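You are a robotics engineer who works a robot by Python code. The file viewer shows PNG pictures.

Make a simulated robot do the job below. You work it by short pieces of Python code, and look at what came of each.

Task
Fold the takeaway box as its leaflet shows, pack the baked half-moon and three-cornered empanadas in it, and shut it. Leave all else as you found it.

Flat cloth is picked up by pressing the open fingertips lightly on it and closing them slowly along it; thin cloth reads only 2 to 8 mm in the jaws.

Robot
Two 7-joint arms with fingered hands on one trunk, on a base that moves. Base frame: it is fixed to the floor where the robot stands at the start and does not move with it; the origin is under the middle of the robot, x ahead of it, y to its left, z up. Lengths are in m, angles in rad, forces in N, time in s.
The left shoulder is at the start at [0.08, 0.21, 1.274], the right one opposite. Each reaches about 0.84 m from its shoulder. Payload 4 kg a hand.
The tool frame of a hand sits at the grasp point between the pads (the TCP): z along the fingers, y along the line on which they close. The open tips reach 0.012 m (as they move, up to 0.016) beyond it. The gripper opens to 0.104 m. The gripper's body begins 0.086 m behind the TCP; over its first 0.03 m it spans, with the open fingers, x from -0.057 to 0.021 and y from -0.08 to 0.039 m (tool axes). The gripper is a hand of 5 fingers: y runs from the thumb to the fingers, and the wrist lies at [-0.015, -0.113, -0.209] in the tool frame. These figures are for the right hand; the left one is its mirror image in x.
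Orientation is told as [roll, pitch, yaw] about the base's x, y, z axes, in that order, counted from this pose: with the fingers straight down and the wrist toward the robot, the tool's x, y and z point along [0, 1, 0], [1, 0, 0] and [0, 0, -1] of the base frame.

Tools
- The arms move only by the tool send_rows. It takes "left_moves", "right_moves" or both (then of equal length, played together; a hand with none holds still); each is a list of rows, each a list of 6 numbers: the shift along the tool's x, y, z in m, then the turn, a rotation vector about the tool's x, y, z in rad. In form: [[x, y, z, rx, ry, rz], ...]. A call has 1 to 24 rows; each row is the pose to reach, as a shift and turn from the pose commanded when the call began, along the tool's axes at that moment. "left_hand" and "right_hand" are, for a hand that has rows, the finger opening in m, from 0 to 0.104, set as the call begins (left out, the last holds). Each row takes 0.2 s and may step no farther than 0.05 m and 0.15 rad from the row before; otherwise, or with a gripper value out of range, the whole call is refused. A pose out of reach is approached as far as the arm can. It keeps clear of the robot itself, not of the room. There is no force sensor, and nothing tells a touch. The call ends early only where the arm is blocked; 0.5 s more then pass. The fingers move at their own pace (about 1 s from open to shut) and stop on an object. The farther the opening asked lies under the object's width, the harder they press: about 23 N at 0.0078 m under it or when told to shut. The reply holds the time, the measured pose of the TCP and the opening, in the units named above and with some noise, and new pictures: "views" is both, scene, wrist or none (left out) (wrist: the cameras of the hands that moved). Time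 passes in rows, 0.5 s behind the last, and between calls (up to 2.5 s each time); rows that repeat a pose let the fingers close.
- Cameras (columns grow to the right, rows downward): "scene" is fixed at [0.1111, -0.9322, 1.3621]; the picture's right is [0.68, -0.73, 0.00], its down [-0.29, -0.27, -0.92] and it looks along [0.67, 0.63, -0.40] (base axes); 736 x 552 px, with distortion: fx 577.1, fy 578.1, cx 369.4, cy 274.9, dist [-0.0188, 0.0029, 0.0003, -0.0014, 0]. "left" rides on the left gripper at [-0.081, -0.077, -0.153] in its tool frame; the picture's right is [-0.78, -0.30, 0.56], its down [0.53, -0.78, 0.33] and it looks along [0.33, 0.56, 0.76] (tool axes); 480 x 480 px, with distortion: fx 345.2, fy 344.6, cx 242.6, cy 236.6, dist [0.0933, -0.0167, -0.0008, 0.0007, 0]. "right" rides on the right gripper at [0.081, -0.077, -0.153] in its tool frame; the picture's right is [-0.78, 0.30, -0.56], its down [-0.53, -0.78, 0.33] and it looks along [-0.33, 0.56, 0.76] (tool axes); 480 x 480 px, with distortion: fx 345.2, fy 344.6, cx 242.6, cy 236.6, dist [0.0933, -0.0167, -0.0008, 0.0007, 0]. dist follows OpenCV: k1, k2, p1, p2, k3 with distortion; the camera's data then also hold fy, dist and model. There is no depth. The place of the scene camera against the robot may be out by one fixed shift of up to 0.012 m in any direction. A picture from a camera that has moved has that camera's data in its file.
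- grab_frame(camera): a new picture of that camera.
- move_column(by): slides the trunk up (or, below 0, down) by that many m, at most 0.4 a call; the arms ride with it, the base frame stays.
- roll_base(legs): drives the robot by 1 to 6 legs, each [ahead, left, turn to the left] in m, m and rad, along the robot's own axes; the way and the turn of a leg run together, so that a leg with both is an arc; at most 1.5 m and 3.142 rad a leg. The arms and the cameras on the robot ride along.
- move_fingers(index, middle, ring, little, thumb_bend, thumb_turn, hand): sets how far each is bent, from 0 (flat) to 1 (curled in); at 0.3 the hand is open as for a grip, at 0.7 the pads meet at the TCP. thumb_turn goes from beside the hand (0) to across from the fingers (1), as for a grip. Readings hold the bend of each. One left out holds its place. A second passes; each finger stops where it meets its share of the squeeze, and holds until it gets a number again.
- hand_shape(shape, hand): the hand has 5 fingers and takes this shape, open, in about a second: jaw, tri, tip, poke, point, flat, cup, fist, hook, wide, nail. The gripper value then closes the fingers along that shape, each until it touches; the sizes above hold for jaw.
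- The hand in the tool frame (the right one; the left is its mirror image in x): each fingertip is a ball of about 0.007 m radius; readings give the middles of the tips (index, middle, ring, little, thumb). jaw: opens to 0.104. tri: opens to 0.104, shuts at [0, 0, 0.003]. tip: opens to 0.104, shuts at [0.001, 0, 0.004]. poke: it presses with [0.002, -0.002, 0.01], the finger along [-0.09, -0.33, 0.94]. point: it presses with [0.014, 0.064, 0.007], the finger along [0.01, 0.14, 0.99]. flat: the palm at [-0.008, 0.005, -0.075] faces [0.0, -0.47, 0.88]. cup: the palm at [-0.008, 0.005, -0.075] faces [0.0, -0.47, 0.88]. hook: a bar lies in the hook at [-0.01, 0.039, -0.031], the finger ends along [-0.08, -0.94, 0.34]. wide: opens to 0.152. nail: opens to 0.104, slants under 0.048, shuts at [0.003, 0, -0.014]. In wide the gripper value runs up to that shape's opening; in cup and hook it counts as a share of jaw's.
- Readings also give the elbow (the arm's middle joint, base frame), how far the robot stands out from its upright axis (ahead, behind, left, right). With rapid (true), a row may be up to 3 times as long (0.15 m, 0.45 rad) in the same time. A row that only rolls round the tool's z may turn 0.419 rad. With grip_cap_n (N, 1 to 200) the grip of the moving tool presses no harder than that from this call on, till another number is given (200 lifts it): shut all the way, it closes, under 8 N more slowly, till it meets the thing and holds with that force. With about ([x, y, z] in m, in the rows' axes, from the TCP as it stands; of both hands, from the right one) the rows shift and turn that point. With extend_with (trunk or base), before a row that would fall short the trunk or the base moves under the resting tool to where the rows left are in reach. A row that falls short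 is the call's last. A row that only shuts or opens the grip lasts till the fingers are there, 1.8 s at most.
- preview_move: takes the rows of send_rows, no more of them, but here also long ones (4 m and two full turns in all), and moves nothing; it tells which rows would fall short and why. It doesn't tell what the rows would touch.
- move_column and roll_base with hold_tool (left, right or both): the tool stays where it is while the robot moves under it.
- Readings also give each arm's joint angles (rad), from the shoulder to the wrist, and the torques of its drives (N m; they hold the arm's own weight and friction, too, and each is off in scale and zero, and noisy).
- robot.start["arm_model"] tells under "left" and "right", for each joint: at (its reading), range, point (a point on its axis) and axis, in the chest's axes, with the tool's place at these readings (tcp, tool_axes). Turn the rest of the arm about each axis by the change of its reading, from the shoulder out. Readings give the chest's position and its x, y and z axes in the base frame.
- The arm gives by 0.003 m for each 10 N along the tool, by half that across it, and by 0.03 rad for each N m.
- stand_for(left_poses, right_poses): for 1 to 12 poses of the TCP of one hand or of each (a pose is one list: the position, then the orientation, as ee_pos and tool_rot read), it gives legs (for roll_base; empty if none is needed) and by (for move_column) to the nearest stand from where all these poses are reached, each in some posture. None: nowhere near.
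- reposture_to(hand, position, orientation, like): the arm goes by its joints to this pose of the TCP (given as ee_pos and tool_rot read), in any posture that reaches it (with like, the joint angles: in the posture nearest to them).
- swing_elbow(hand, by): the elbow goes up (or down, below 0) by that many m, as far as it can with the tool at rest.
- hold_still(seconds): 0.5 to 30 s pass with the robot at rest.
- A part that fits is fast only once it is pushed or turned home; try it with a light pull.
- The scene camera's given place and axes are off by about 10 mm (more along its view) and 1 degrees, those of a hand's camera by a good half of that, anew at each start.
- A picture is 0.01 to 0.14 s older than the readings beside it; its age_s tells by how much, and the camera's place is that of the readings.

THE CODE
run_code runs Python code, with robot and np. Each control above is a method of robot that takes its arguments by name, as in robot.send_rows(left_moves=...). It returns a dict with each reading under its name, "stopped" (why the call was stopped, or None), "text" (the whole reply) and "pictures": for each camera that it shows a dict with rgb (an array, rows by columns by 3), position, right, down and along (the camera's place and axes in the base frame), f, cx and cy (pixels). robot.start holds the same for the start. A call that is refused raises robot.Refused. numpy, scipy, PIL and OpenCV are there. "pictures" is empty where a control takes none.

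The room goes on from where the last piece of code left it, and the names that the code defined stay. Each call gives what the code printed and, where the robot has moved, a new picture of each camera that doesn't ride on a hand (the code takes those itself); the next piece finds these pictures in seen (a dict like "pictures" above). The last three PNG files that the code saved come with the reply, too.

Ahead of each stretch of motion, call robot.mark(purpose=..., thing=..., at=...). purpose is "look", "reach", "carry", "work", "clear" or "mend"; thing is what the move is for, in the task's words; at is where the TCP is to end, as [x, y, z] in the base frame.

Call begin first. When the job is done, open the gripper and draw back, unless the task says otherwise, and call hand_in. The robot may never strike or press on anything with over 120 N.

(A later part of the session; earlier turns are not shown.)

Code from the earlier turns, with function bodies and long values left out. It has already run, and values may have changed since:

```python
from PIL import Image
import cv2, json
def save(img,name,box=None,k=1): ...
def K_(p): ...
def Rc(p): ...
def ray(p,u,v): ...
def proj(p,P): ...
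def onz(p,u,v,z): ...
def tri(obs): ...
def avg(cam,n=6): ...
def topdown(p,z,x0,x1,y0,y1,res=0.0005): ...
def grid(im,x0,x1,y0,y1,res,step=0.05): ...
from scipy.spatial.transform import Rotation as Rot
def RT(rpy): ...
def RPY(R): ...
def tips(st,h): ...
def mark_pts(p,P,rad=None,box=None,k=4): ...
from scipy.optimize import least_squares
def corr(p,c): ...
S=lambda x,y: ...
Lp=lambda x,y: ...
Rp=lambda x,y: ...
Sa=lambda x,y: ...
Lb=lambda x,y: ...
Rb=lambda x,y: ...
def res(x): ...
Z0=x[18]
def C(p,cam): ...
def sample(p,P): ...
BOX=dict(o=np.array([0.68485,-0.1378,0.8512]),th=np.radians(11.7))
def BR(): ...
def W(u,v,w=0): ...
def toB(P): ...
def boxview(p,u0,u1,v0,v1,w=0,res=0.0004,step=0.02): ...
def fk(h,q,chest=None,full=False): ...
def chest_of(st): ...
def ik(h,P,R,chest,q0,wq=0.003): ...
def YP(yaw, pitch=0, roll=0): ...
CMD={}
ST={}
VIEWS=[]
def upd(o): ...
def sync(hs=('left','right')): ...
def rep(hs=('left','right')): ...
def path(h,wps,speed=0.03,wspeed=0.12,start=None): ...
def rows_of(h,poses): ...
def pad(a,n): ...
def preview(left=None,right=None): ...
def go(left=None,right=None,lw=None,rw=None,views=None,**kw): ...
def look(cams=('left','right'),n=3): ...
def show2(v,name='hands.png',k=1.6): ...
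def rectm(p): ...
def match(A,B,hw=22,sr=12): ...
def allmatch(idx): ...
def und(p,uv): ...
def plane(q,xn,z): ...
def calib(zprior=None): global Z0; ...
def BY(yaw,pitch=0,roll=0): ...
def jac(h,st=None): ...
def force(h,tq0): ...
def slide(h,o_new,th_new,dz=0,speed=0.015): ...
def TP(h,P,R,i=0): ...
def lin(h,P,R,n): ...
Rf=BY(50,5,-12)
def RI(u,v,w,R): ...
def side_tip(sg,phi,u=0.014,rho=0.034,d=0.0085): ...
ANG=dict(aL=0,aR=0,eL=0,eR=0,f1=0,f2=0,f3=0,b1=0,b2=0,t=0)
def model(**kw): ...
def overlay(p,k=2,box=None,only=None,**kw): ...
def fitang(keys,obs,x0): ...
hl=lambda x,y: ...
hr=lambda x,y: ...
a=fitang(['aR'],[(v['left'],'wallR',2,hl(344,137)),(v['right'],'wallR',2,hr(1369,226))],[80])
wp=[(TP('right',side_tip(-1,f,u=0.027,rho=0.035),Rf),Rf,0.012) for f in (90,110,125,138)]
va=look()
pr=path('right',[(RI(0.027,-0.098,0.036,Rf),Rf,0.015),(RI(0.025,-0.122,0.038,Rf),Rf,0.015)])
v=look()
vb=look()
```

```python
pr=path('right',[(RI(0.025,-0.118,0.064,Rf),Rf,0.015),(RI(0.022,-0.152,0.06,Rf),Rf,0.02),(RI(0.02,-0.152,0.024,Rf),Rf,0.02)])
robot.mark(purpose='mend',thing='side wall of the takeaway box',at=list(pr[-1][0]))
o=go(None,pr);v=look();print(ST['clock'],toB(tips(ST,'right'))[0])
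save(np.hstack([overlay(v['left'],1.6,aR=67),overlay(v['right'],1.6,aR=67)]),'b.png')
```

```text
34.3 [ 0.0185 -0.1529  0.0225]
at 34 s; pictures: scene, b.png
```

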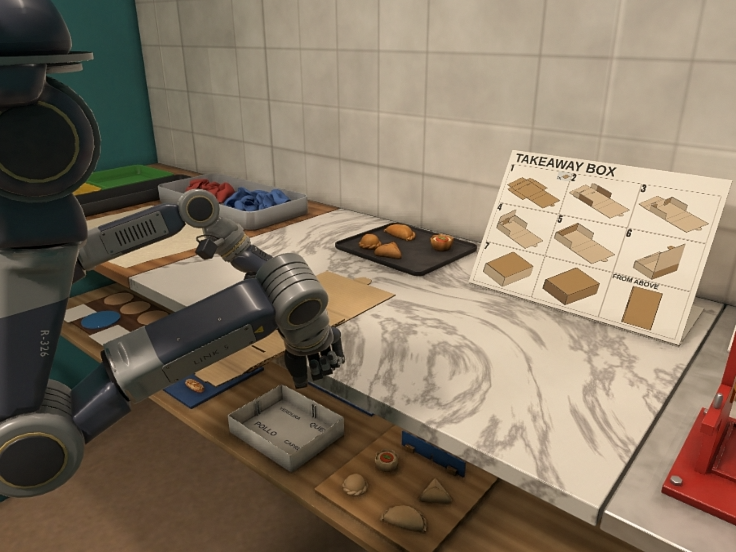

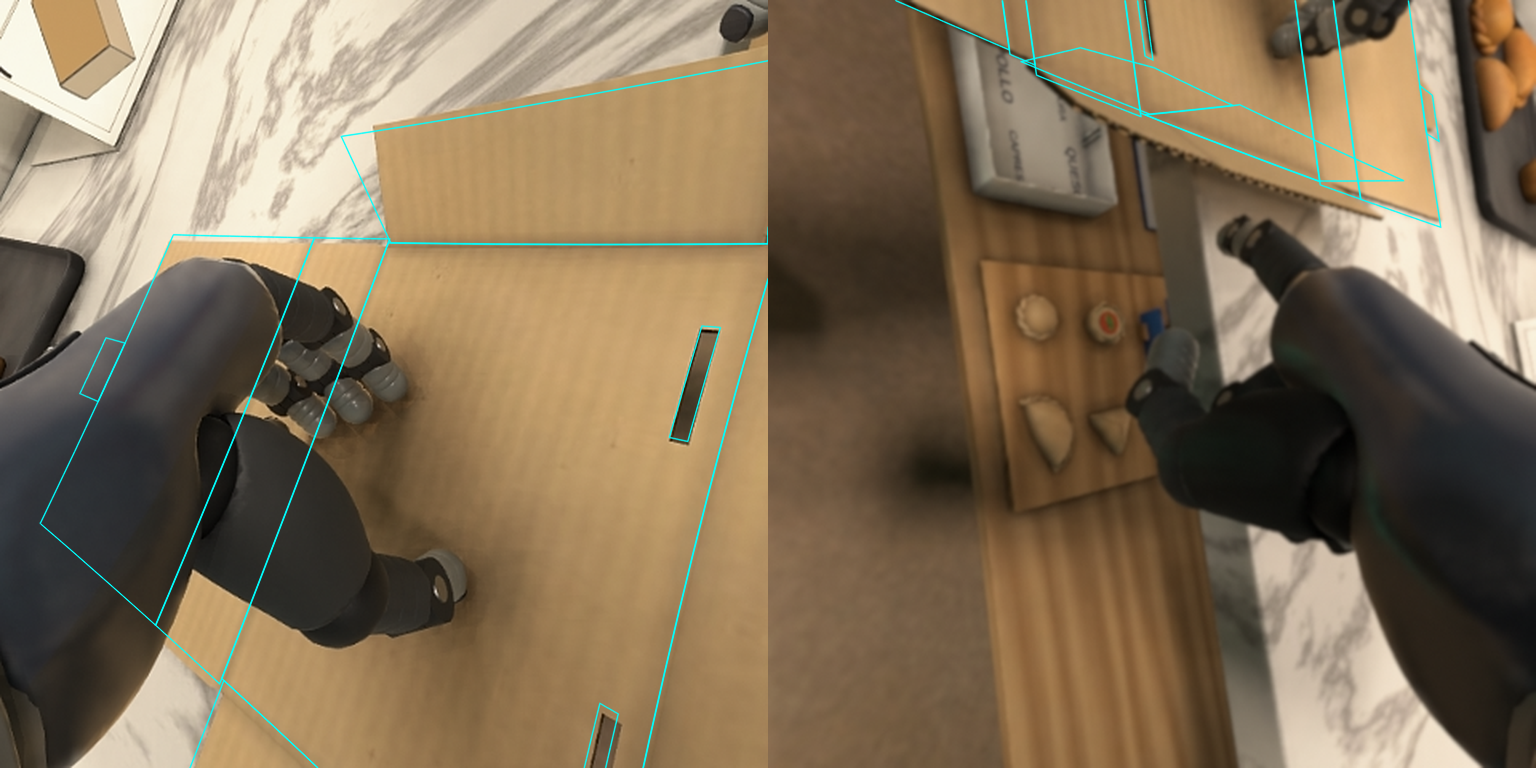

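```python
wp=[(TP('right',side_tip(-1,f,u=0.025,rho=0.033,d=0.0105),Rf),Rf,0.009) for f in (50,70,90,105,120)]
pr=path('right',wp)
robot.mark(purpose='work',thing='side wall of the takeaway box',at=list(pr[-1][0]))
tqr=np.array(ST['right_joint torques'])
o=go(None,pr);rep();print(toB(tips(ST,'right'))[0],ST['right_fingertips'][0],force('right',tqr))
v=look();save(np.hstack([overlay(v['left'],1.6,aR=120),overlay(v['right'],1.6,aR=120)]),'b.png')
```

```text
left pos [ 0.6919 -0.1338  0.8644] box [ 0.0866 -0.0013  0.0125] err mm [ 1.7 -1.3  4.9] rot err [-0.002 -0.006 -0.001] w 0.0565 
   bend [0.49, 0.48, 0.47, 0.48, 0.5, 1.0] q [-0.154, 0.3, -0.223, 1.522, 0.305, -1.206, -0.391] tq [-0.85, 4.14, 0.21, 1.96, -0.04, -0.09, -0.05]
right pos [ 0.5864 -0.3094  0.8718] box [-0.024  -0.1737  0.0199] err mm [1.5 1.4 0.8] rot err [ 0.004 -0.004 -0.01 ] w 0.0544 
   bend [0.0, 1.0, 0.99, 0.99, 1.0, 0.87] q [0.079, -0.138, -0.003, 2.016, 0.358, -1.4, -1.016] tq [-1.07, 2.56, -0.7, 6.14, 1.29, 0.18, -0.13]
[ 0.0292 -0.0853  0.0386] [0.0111, 0.0999, -0.0299] [ 2.4683 -2.3986 -0.105 ]
at 37 s; pictures: scene, b.png
```

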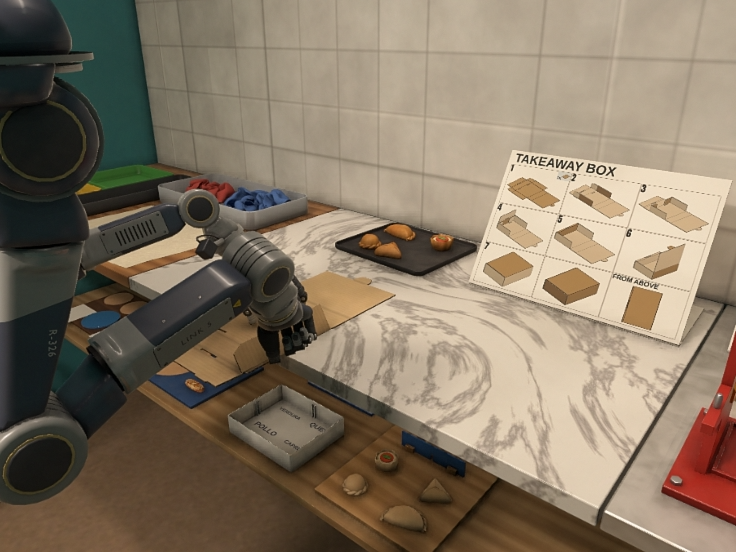

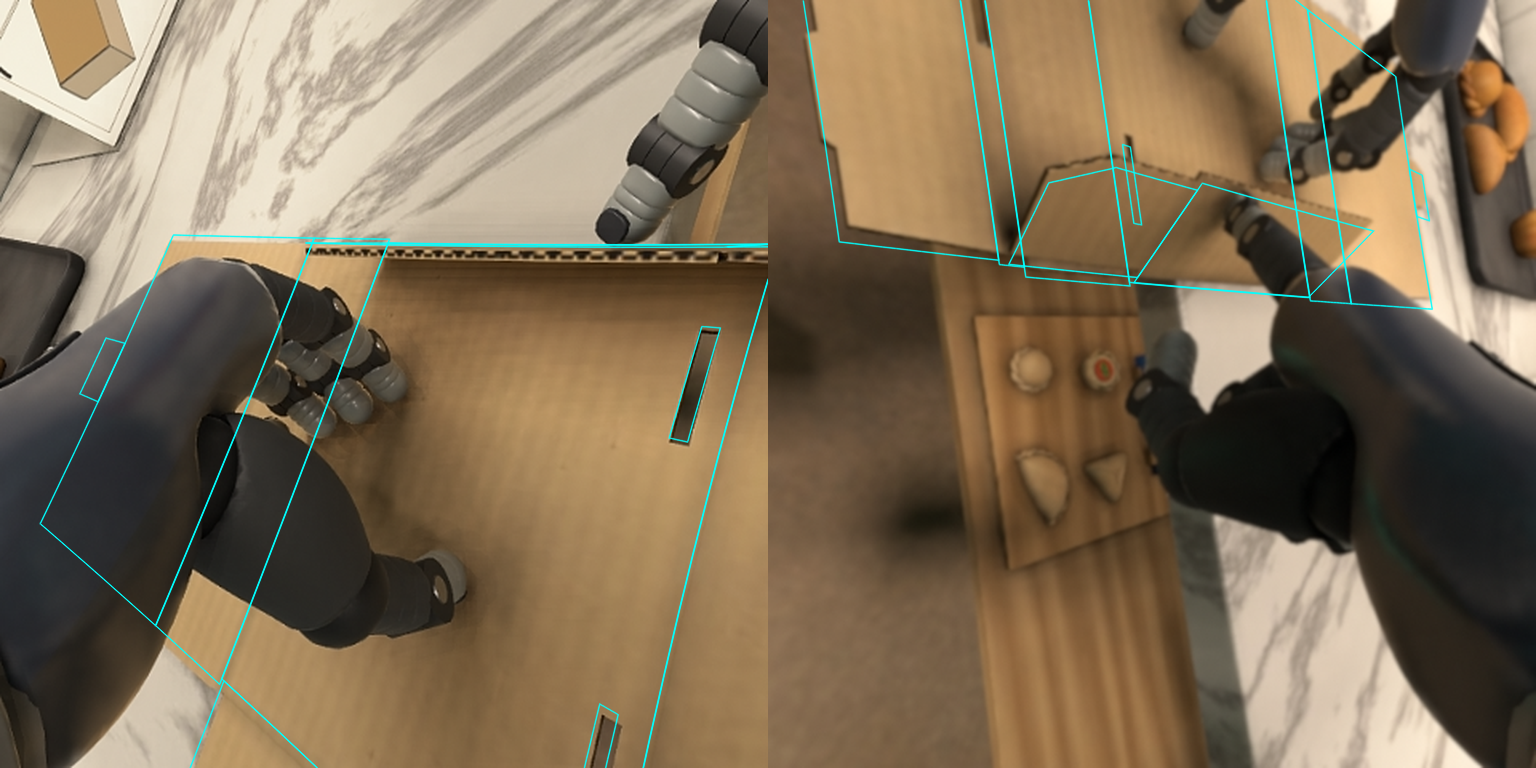

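```python
FT0=np.array([0.0121,0.0978,-0.027])
def TI(h,P,R): return np.array(P)-R@(FT0*[1 if h=='right' else -1,1,1])
wp=[(TI('right',side_tip(-1,f,u=0.025,rho=r_,d=0.0105),Rf),Rf,0.005) for f,r_ in ((130,0.029),(142,0.027))]
pr=path('right',wp)
robot.mark(purpose='work',thing='side wall of the takeaway box',at=list(pr[-1][0]))
o=go(None,pr);rep();print(toB(tips(ST,'right'))[0],ST['right_fingertips'][0],force('right',tqr))
v=look();save(np.hstack([overlay(v['left'],1.6,aR=140),overlay(v['right'],1.6,aR=140)]),'b.png')
```

```text
left pos [ 0.6919 -0.1338  0.8644] box [ 0.0866 -0.0013  0.0125] err mm [ 1.7 -1.3  4.9] rot err [-0.003 -0.005 -0.001] w 0.0565 
   bend [0.49, 0.48, 0.47, 0.48, 0.5, 1.0] q [-0.154, 0.3, -0.223, 1.522, 0.307, -1.206, -0.391] tq [-0.56, 3.92, 0.17, 1.91, -0.11, -0.03, -0.02]
right pos [ 0.5852 -0.3021  0.8641] box [-0.025  -0.1664  0.0122] err mm [0.5 2.2 3.6] rot err [ 0.009 -0.002 -0.011] w 0.0584 
   bend [0.0, 1.0, 0.99, 0.99, 1.0, 0.87] q [0.068, -0.154, -0.019, 1.991, 0.351, -1.353, -1.005] tq [-1.48, 2.02, -0.61, 5.78, 0.88, 0.07, -0.17]
[ 0.029  -0.074   0.0344] [0.0125, 0.1032, -0.0337] [ 2.635  -1.5079  1.2926]
at 38 s; pictures: scene, b.png
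```

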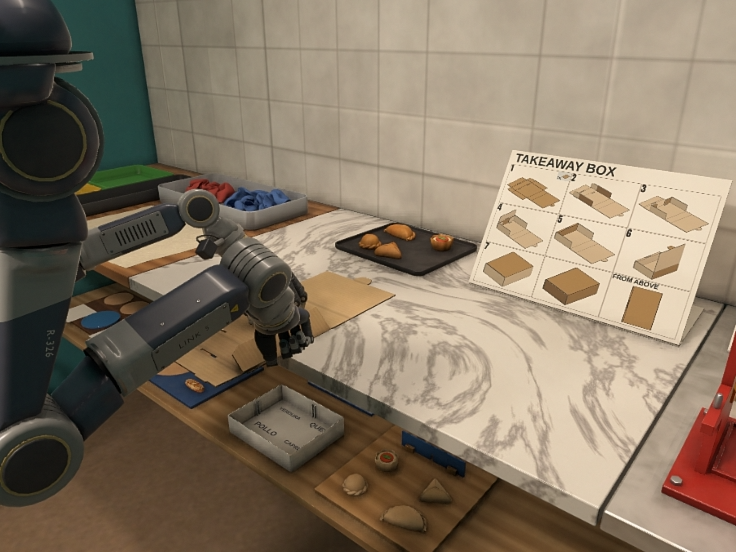

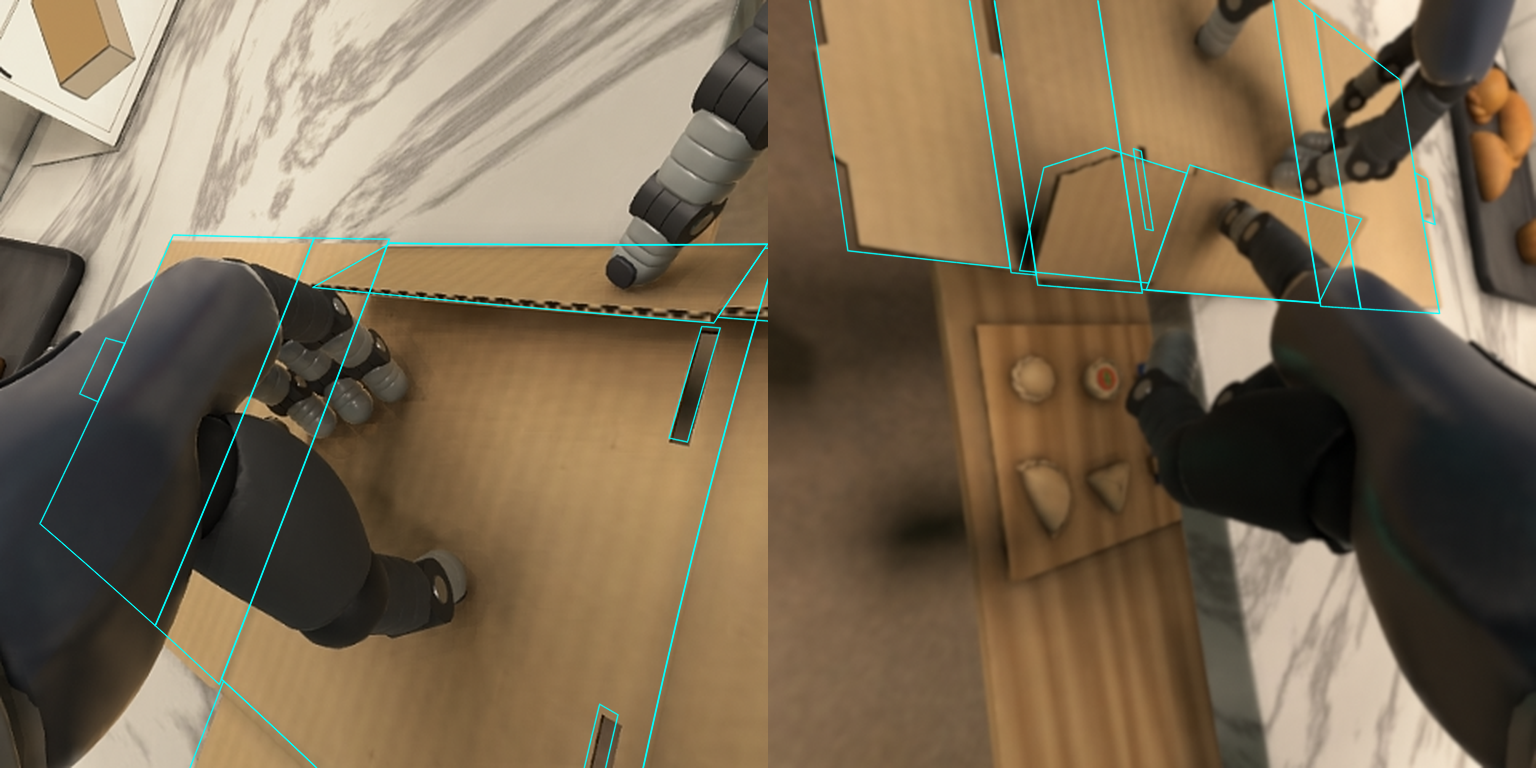

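```python
def RI(u,v,w,R): return TI('right',W(u,v,w),R)
pr=path('right',[(RI(0.025,-0.098,0.031,Rf),Rf,0.012),(RI(0.025,-0.124,0.027,Rf),Rf,0.015)])
robot.mark(purpose='clear',thing='side wall of the takeaway box',at=list(pr[-1][0]))
o=go(None,pr);print(toB(tips(ST,'right'))[0],ST['right_fingertips'][0]);v=look()
save(np.hstack([overlay(v['left'],1.6,aR=90),overlay(v['right'],1.6,aR=90)]),'b.png')
```

```text
[ 0.0204 -0.1185  0.0278] [0.0165, 0.0976, -0.0262]
at 40 s; pictures: scene, b.png
```

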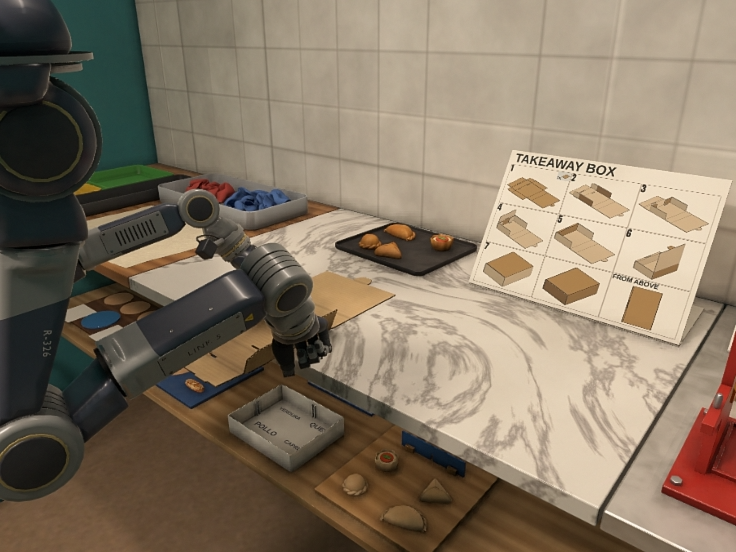

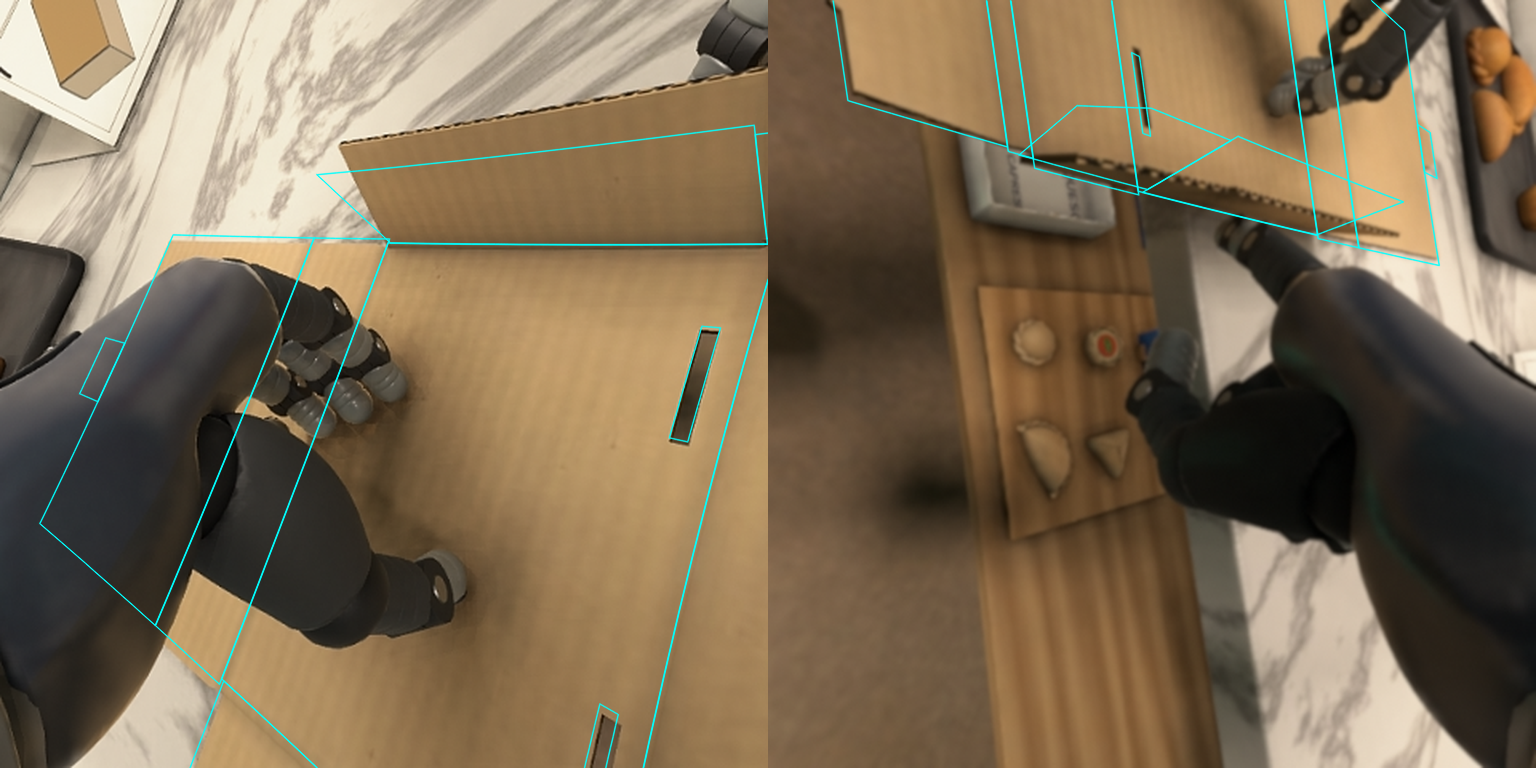

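```python
pr=path('right',[(RI(0.03,-0.145,0.04,Rf),Rf,0.02),(W(0.04,-0.18,0.10),BY(70))])
pl=path('left',[(CMD['left'][0]+[0,0,0.025],None,0.02),(W(0.02,0.16,0.06),BY(-50,5,8),0.04)])
robot.mark(purpose='reach',thing='side wall of the takeaway box',at=list(pl[-1][0]))
o=go(pl,pr)
o=upd(robot.hand_shape(shape='jaw',hand='right'))
o=upd(robot.hand_shape(shape='point',hand='left'))
o=upd(robot.move_fingers(index=0.0,hand='left'));rep()
v=look();save(np.hstack([overlay(v['left'],1.6,aR=68),overlay(v['right'],1.6,aR=68)]),'b.png')
```

```text
left pos [0.6194 0.0246 0.9112] box [0.0189 0.1591 0.0593] err mm [-1.1 -0.9 -0.7] rot err [-0.002  0.005 -0.001] w 0.0488 
   bend [0.02, 1.0, 1.0, 1.0, 0.98, 0.87] q [0.138, 0.089, -0.08, 1.967, 0.365, -1.595, -0.86] tq [-0.26, 5.26, 0.57, 4.93, 0.47, 0.66, 0.01]
right pos [ 0.6481 -0.3123  0.9538] box [ 0.0376 -0.1785  0.1019] err mm [-2.5  1.5  1.9] rot err [-0.004  0.001 -0.   ] w 0.0959 
   bend [0.31, 0.3, 0.3, 0.3, 0.34, 0.97] q [0.131, 0.417, 0.11, 1.705, 0.653, -1.963, -1.175] tq [-0.29, 9.57, 0.83, 5.24, 0.88, 0.44, -0.04]
at 50 s; pictures: scene, b.png
```

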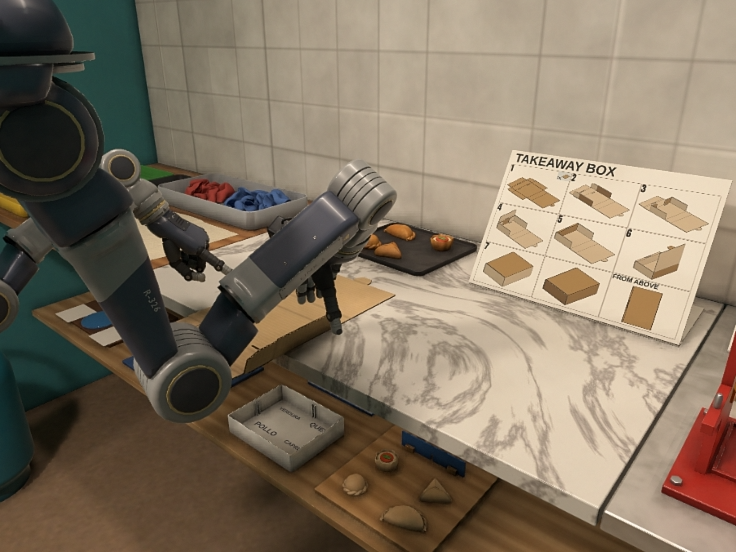

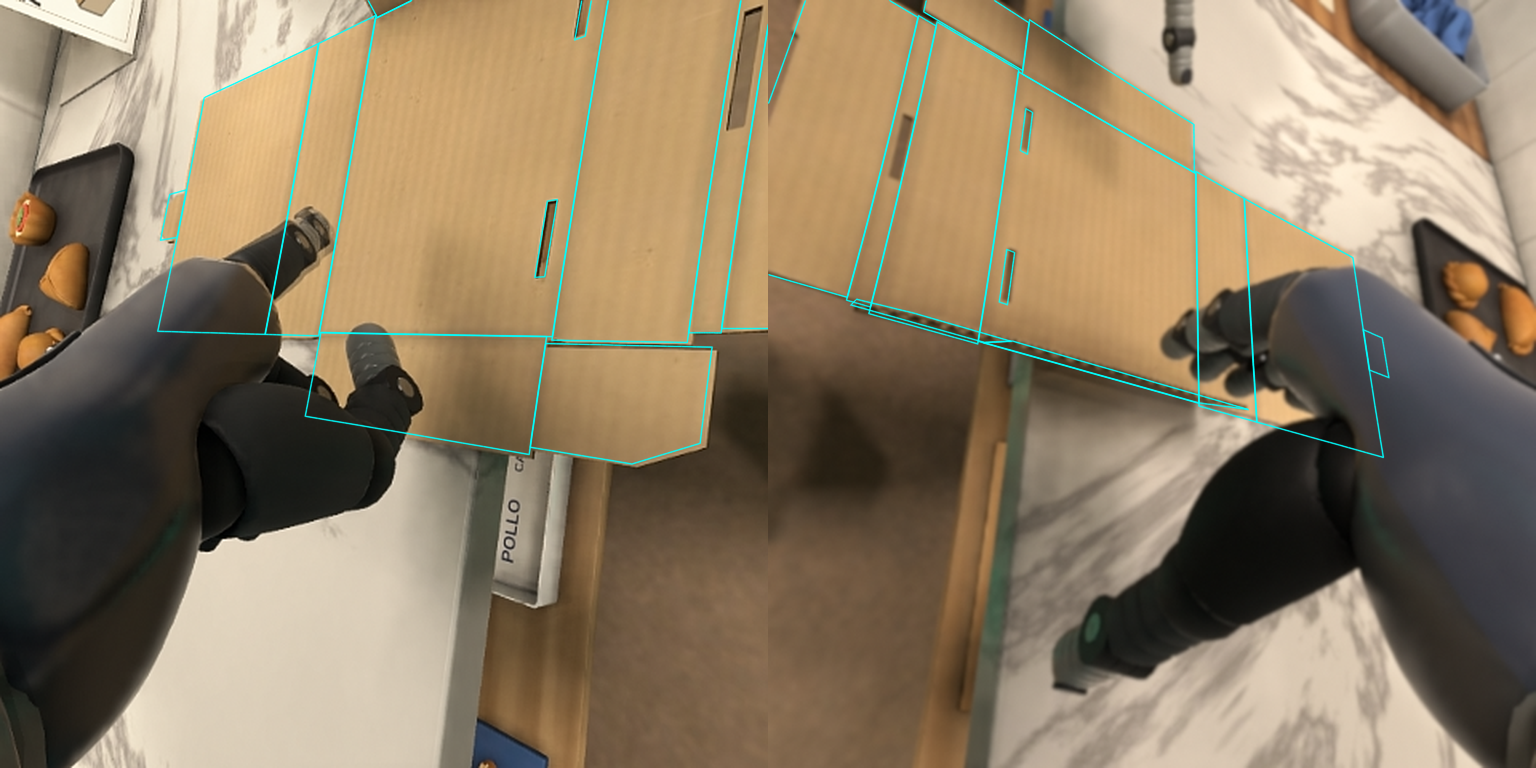

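```python
ANG['aR']=68
def LI(u,v,w,R): return TI('left',W(u,v,w),R)
Rh=BY(78);Rf=BY(-50,5,12)
hold=W(0.098,-0.02,0);hold[2]=0.8598
pr=path('right',[(W(0.095,-0.03,0.085),Rh,0.035),(hold+[0,0,0.02],Rh,0.025),(hold,Rh,0.01)])
pl=path('left',[(LI(0.02,0.175,0.04,Rf),Rf),(LI(0.008,0.172,-0.018,Rf),Rf,0.02),(LI(0.014,0.134,-0.026,Rf),Rf,0.015)])
preview(pl,pr)
robot.mark(purpose='reach',thing='side wall of the takeaway box',at=list(pl[-1][0]))
o=go(pl,pr,rw=0.06);rep();print(toB(tips(ST,'left')),toB(tips(ST,'right')))
v=look();save(np.hstack([overlay(v['left'],1.6),overlay(v['right'],1.6)]),'b.png')
```

```text
left 10 every row is in reach
left fingertips at the last pose, as now bent (base frame): [[0.615, -0.001, 0.825], [0.558, 0.085, 0.869], [0.568, 0.095, 0.878], [0.575, 0.103, 0.884], [0.566, 0.047, 0.831]]
right 10 every row is in reach
right fingertips at the last pose, as now bent (base frame): [[0.708, -0.092, 0.859], [0.725, -0.094, 0.858], [0.741, -0.096, 0.862], [0.756, -0.102, 0.881], [0.693, -0.208, 0.86]]
left pos [0.5593 0.0862 0.8096] box [-0.0394  0.2225 -0.0423] err mm [-2.8  1.  -1. ] rot err [ 0.001 -0.001  0.006] w 0.0537 
   bend [0.0, 1.0, 1.0, 1.0, 0.98, 0.87] q [0.293, -0.255, 0.033, 1.89, 0.469, -1.258, -1.306] tq [-0.39, 2.6, -0.43, 5.45, 1.08, 0.46, 0.02]
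right pos [ 0.7053 -0.1481  0.8642] box [ 0.0996 -0.016   0.0123] err mm [1.5 4.  4.4] rot err [ 0.005  0.004 -0.003] w 0.0582 
   bend [0.48, 0.47, 0.47, 0.47, 0.48, 1.0] q [-0.171, 0.522, -0.049, 1.22, 0.62, -1.473, -1.143] tq [-0.52, 10.18, 0.9, 4.56, 0.22, 0.39, -0.1]
[[ 0.013   0.1345 -0.0266]
 [-0.0417  0.2227  0.0158]
 [-0.0326  0.2317  0.0252]
 [-0.0248  0.24    0.0316]
 [-0.0363  0.1832 -0.0224]] [[ 0.1014  0.0207  0.0084]
 [ 0.1177  0.0177  0.0088]
 [ 0.1337  0.0154  0.0121]
 [ 0.1502  0.0125  0.0238]
 [ 0.0925 -0.0534  0.0092]]
at 55 s; pictures: scene, b.png
```

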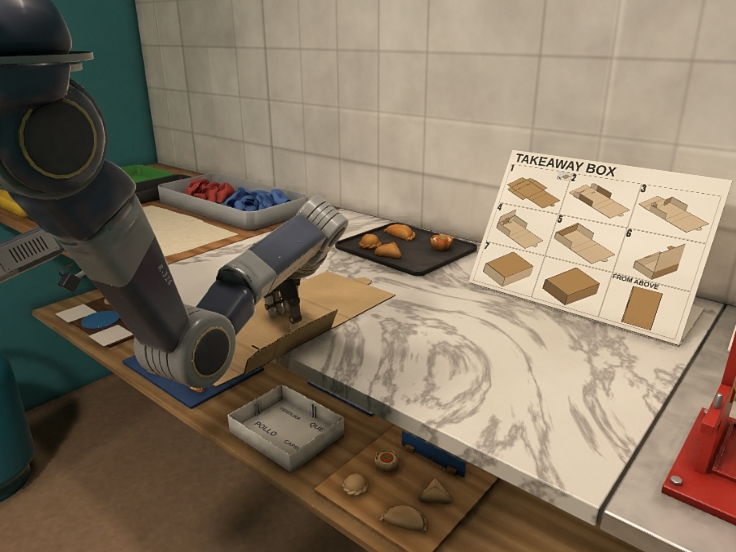

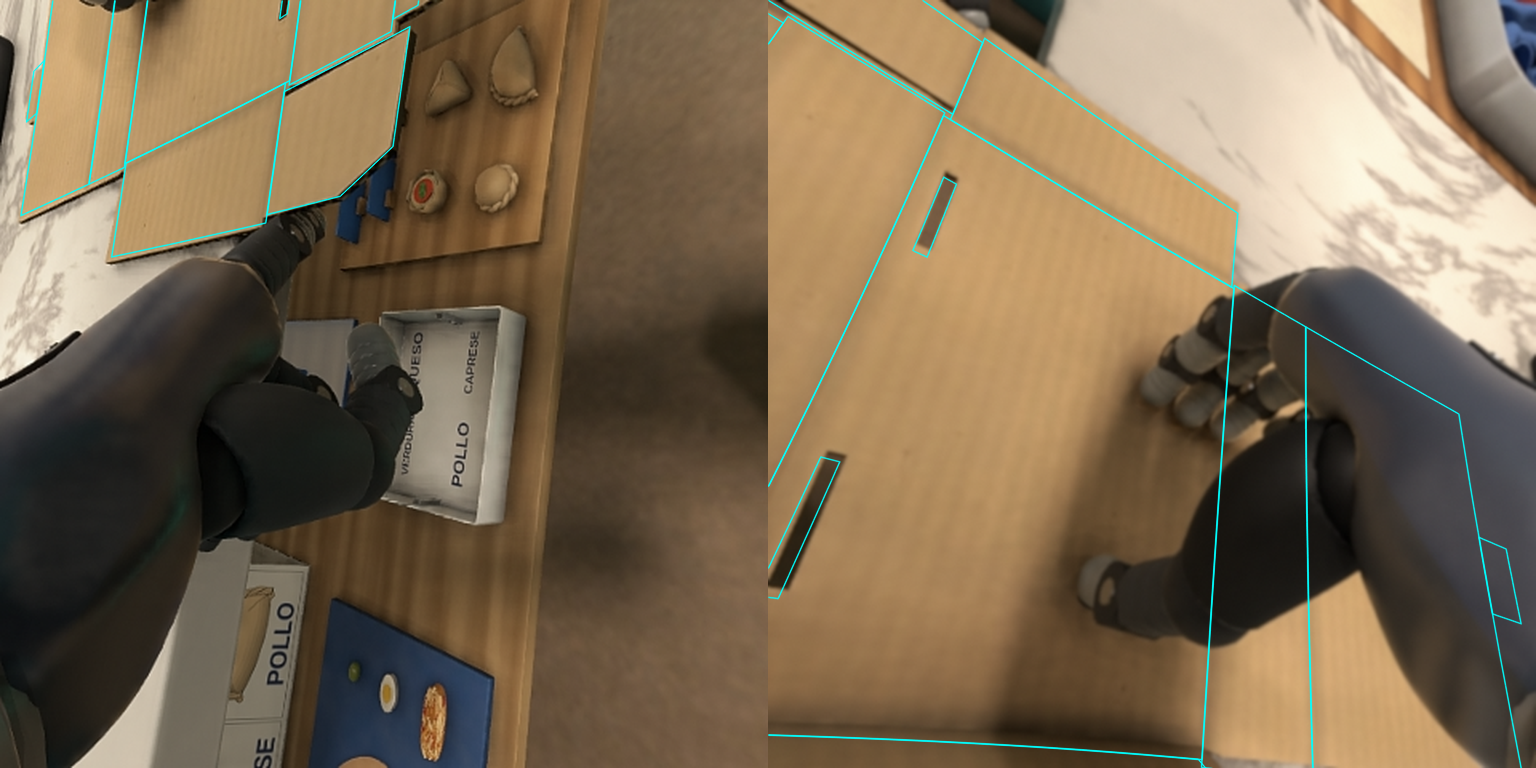

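```python
wp=[(TI('left',side_tip(1,f,u=0.015+0.01*min(1,max(0,f-40)/50),rho=0.033,d=0.0105),Rf),Rf,0.011) for f in (0,25,50,75,100)]
pl=path('left',wp)
robot.mark(purpose='work',thing='side wall of the takeaway box',at=list(pl[-1][0]))
o=go(pl,None)
def ear_tip(sg,eps,a=0.04,s=0.027,d=0.0095,aw=68):
    A=np.radians(aw);E=np.radians(eps);e=np.array([0,sg*np.cos(A),np.sin(A)]);n=np.array([0,-sg*np.sin(A),np.cos(A)]);U=np.array([1.,0,0])
    return W(*(np.array([0.0025,sg*0.096,0])+s*e+a*(-U*np.cos(E)+n*np.sin(E))-d*(U*np.sin(E)+n*np.cos(E))))
pl=path('left',[(LI(0.02,0.123,0.026,Rf),Rf,0.01),(LI(-0.038,0.126,0.024,Rf),Rf,0.025)])
robot.mark(purpose='reach',thing='ear of the takeaway box',at=list(pl[-1][0]))
o=go(pl,None);rep();print(toB(tips(ST,'left'))[0])
v=look();save(np.hstack([overlay(v['left'],1.6,aL=68),overlay(v['right'],1.6,aL=68)]),'b.png')
```

```text
left pos [0.5093 0.0763 0.8607] box [-0.0896  0.2141  0.0088] err mm [-1.1  0.6  0.1] rot err [-0.001 -0.001  0.006] w 0.0513 
   bend [0.0, 1.0, 1.0, 1.0, 0.98, 0.87] q [0.293, -0.417, 0.066, 2.159, 0.487, -1.363, -1.279] tq [-0.67, -0.46, 0.01, 5.64, 0.55, 0.55, 0.05]
right pos [ 0.7052 -0.1483  0.8642] box [ 0.0995 -0.0162  0.0123] err mm [1.4 3.8 4.4] rot err [ 0.003 -0.001 -0.004] w 0.0564 
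   bend [0.48, 0.48, 0.47, 0.47, 0.49, 1.0] q [-0.171, 0.518, -0.049, 1.223, 0.618, -1.47, -1.145] tq [-0.24, 9.19, 1.07, 4.18, 0.12, 0.19, -0.14]
[-0.0392  0.1285  0.0222]
at 59 s; pictures: scene, b.png
```

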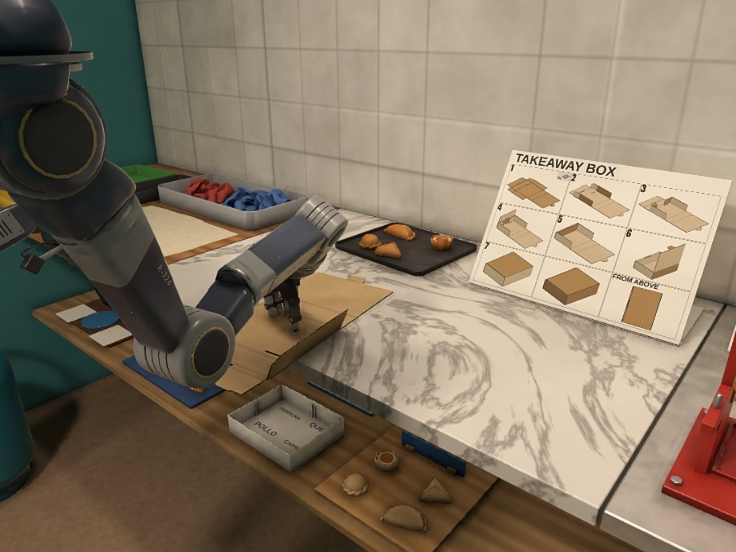

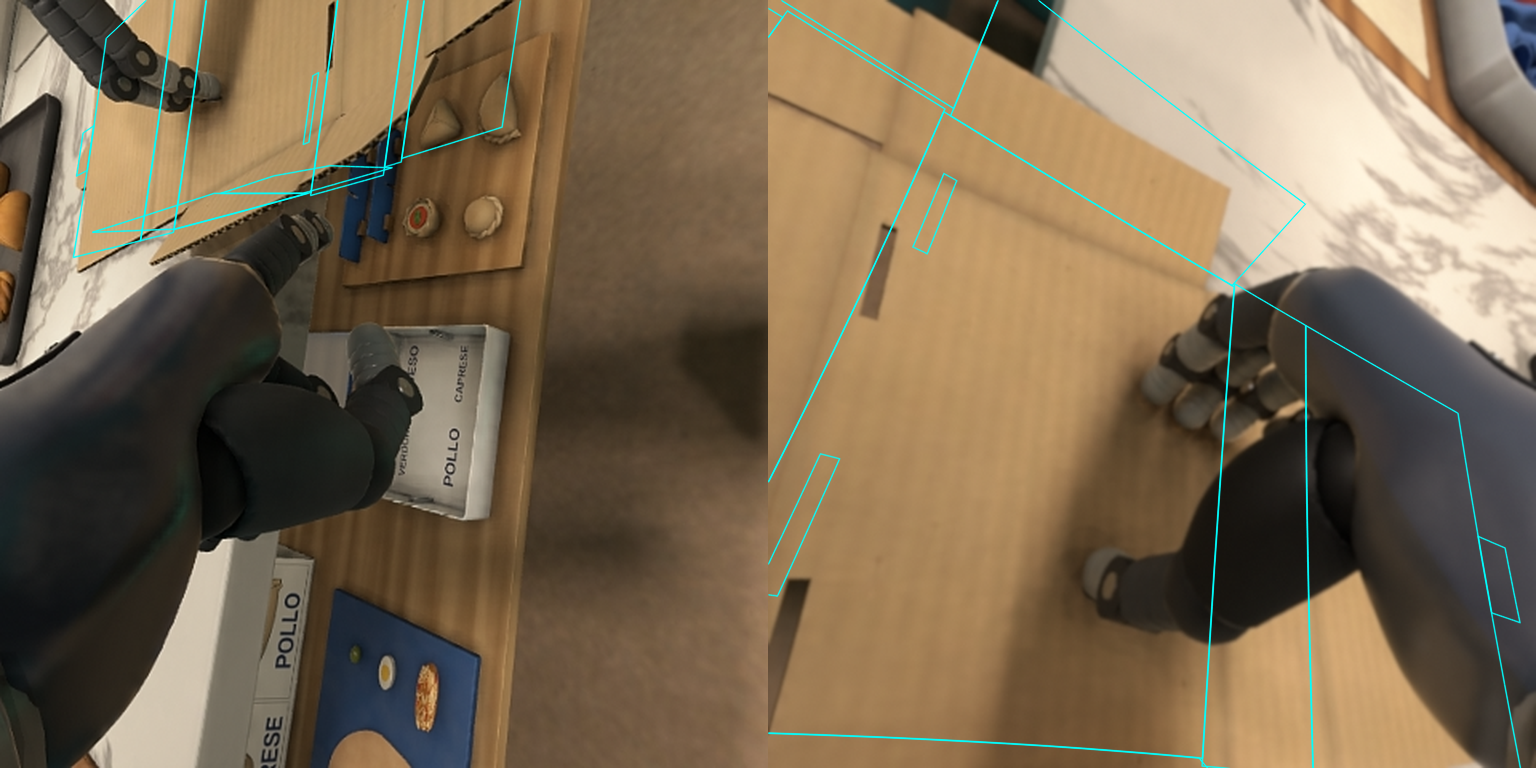

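```python
def fitpose(keys,obs,x0=(),setit=True):
    o0=BOX['o'].copy();t0=BOX['th']
    def f(x):
        M=model(**dict(zip(keys,x[3:])));R=Rot.from_euler('z',t0+x[2]).as_matrix();o=o0+[x[0],x[1],0]
        return np.concatenate([proj(C(p,p['cam']),o+R@M[n][i])[0]-np.array(uv) for p,n,i,uv in obs])
    so=least_squares(f,np.r_[0,0,0,x0],x_scale=np.r_[.001,.001,.01,np.ones(len(keys))]);x=so.x
    print('o',o0+[x[0],x[1],0],'th',np.degrees(t0+x[2]).round(2),dict(zip(keys,x[3:].round(1))),so.fun.round(1))
    if setit: BOX['o']=o0+[x[0],x[1],0];BOX['th']=t0+x[2];ANG.update(dict(zip(keys,x[3:])))
vr=v['right'];vl=v['left']
fitpose(['aL'],[(vr,'slot1',1,hr(883,223)),(vr,'slot1',2,hr(898,227)),(vr,'slot1',3,hr(878,320)),(vr,'slot1',0,hr(862,315)),(vr,'base',3,hr(1207,287)),(vr,'wallL',2,hr(1231,188)),(vr,'wallL',1,hr(917,8)),(vr,'slot-1',0,hr(789,578)),(vr,'slot-1',3,hr(811,580)),(vl,'wallL',2,hl(151,263)),(vl,'lid',3,hl(79,270))],[45])
save(np.hstack([overlay(vl,1.6),overlay(vr,1.6)]),'b.png');print(toB(tips(ST,'left')),toB(tips(ST,'right')))
```

```text
o [ 0.6062 -0.1663  0.8519] th 9.98 {'aL': np.float64(24.7)} [-0.5  0.2 -0.1  1.3 -0.7  0.6 -1.5  0.8  0.8  3.   0.2  0.8 -0.3 -0.2  0.  -0.7  0.3 -1.7 -1.4  1.9 -1.2  2. ]
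[[-0.0159  0.1637  0.0222]
 [-0.0557  0.2563  0.0669]
 [-0.0454  0.2639  0.0763]
 [-0.0364  0.271   0.0826]
 [-0.056   0.2164  0.0287]] [[ 0.1081  0.0357  0.0086]
 [ 0.123   0.0304  0.0082]
 [ 0.1389  0.0267  0.0122]
 [ 0.1548  0.0214  0.0239]
 [ 0.0884 -0.0318  0.0089]]
at 59 s; pictures: b.png
```

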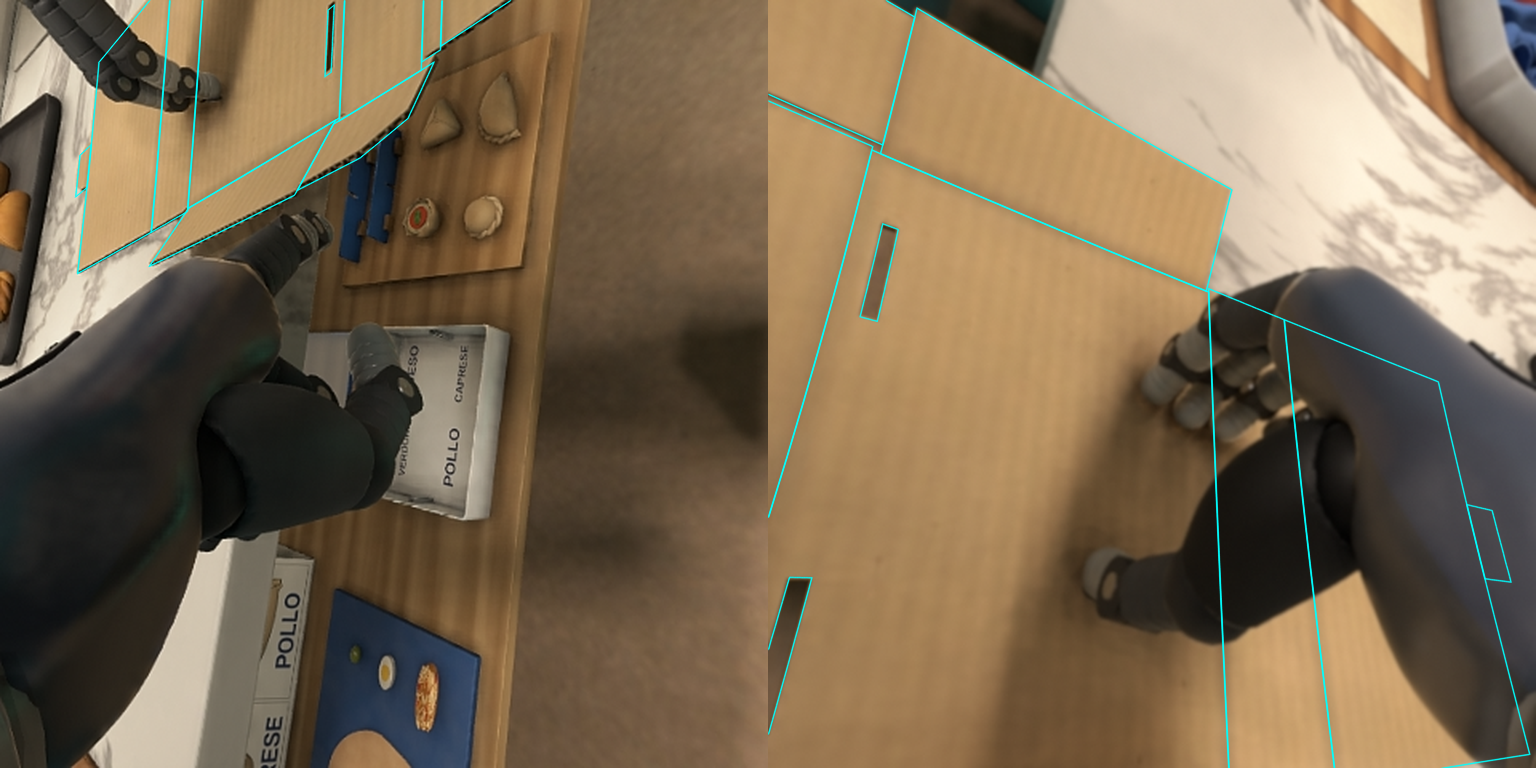

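```python
Rf=BY(-55,3,12)
pr=path('right',[(CMD['right'][0]-[0,0,0.007],None,0.004)])
pl=path('left',[(LI(0.015,0.162,-0.004,Rf),Rf,0.02),(LI(0.028,0.129,-0.006,Rf),Rf,0.015)])
robot.mark(purpose='mend',thing='side wall of the takeaway box',at=list(pl[-1][0]))
tqr=np.array(ST['right_joint torques'])
o=go(pl,pr);rep();print(force('right',tqr))
wp=[(TI('left',side_tip(1,f,u=u_,rho=0.031,d=0.0105),Rf),Rf,0.011) for f,u_ in ((30,0.03),(55,0.035),(75,0.055),(95,0.065))]
pl=path('left',wp)
robot.mark(purpose='work',thing='side wall of the takeaway box',at=list(pl[-1][0]))
o=go(pl,None);rep();print(toB(tips(ST,'left'))[0])
v=look();save(np.hstack([overlay(v['left'],1.6,aL=95),overlay(v['right'],1.6,aL=95)]),'b.png')
```

```text
left pos [0.5539 0.0471 0.8292] box [-0.0146  0.2192 -0.0227] err mm [ 0.  -0.9  2.1] rot err [-0.001  0.003  0.002] w 0.0501 
   bend [0.0, 1.0, 1.0, 1.0, 0.98, 0.87] q [0.293, -0.337, -0.098, 1.988, 0.389, -1.185, -1.134] tq [-0.54, 1.51, -0.3, 5.73, 0.52, 0.52, 0.06]
right pos [ 0.7052 -0.148   0.8639] box [0.1006 0.0008 0.012 ] err mm [ 1.4  4.1 11.1] rot err [ 0.002 -0.004 -0.002] w 0.0566 
   bend [0.48, 0.48, 0.47, 0.47, 0.5, 1.0] q [-0.171, 0.518, -0.051, 1.222, 0.616, -1.464, -1.145] tq [0.01, 4.8, 0.54, 0.42, -1.18, 0.01, -0.25]
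[-1.1543  0.0443 11.205 ]
left pos [0.5934 0.0298 0.8658] box [0.0213 0.1953 0.0139] err mm [-1.3  0.3  1.9] rot err [0.001 0.004 0.001] w 0.0434 
   bend [0.08, 1.0, 1.0, 1.0, 0.98, 0.87] q [0.248, -0.152, -0.182, 1.993, 0.304, -1.318, -0.937] tq [-1.39, 3.39, -1.36, 6.32, 1.55, 1.38, 0.13]
right pos [ 0.7053 -0.1478  0.8639] box [0.1008 0.001  0.012 ] err mm [ 1.5  4.3 11.1] rot err [ 0.002 -0.006 -0.004] w 0.0567 
   bend [0.48, 0.49, 0.47, 0.47, 0.5, 1.0] q [-0.171, 0.518, -0.051, 1.222, 0.616, -1.464, -1.147] tq [-0.56, 4.95, 0.42, 0.2, -0.97, -0.05, -0.21]
[0.0614 0.1167 0.0214]
at 63 s; pictures: scene, b.png
```

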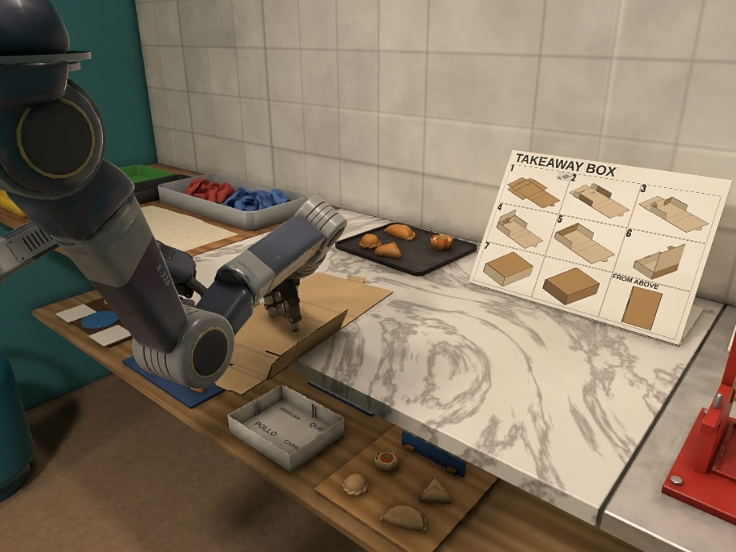

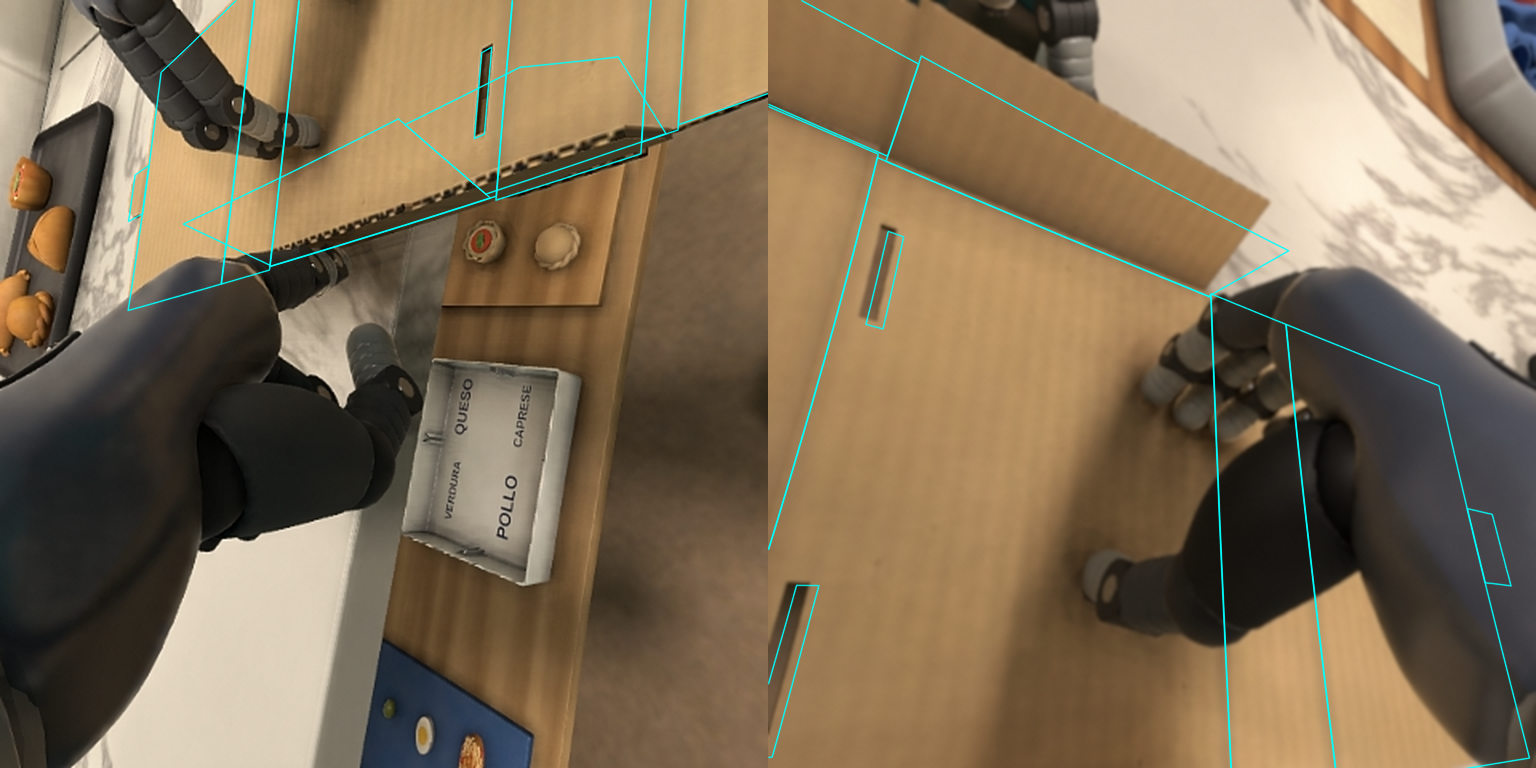

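```python
fitang(['aL'],[(v['right'],'wallL',2,hr(1270,202))],[68])
ANG['aL']=68
Rf=BY(-50,5,12);Rf2=BY(-35,10,10)
pl=path('left',[(LI(0.05,0.126,0.026,Rf),Rf,0.015),(LI(-0.04,0.124,0.024,Rf),Rf,0.03)])
robot.mark(purpose='reach',thing='ear of the takeaway box',at=list(pl[-1][0]))
o=go(pl,None)
wp=[]
for e_,t_ in((10,0),(35,0.2),(60,0.5),(85,0.8),(110,1)):
    R=BY(-50+15*t_,5+5*t_,12);wp.append((TI('left',ear_tip(1,e_,a=0.041,s=0.024),R),R,0.013))
pl=path('left',wp)
robot.mark(purpose='work',thing='ear of the takeaway box',at=list(pl[-1][0]))
o=go(pl,None);print(toB(tips(ST,'left'))[0],ST['left_bend'])
va=look();save(np.hstack([overlay(va['left'],1.6,eL=110),overlay(va['right'],1.6,eL=110)]),'a.png')
R=BY(-35,10,12)
pl=path('left',[(LI(-0.02,0.07,0.036,R),R,0.01),(LI(-0.045,0.085,0.04,R),R,0.015)])
robot.mark(purpose='clear',thing='ear of the takeaway box',at=list(pl[-1][0]))
o=go(pl,None)
v=look();save(np.hstack([overlay(v['left'],1.6,eL=68),overlay(v['right'],1.6,eL=68)]),'b.png')
```

```text
{'aL': np.float64(59.2)} [ 0.5 -0.5]
[0.0044 0.0629 0.036 ] [0.0, 1.0, 1.0, 1.0, 0.98, 0.87]
at 69 s; pictures: scene, a.png, b.png
```

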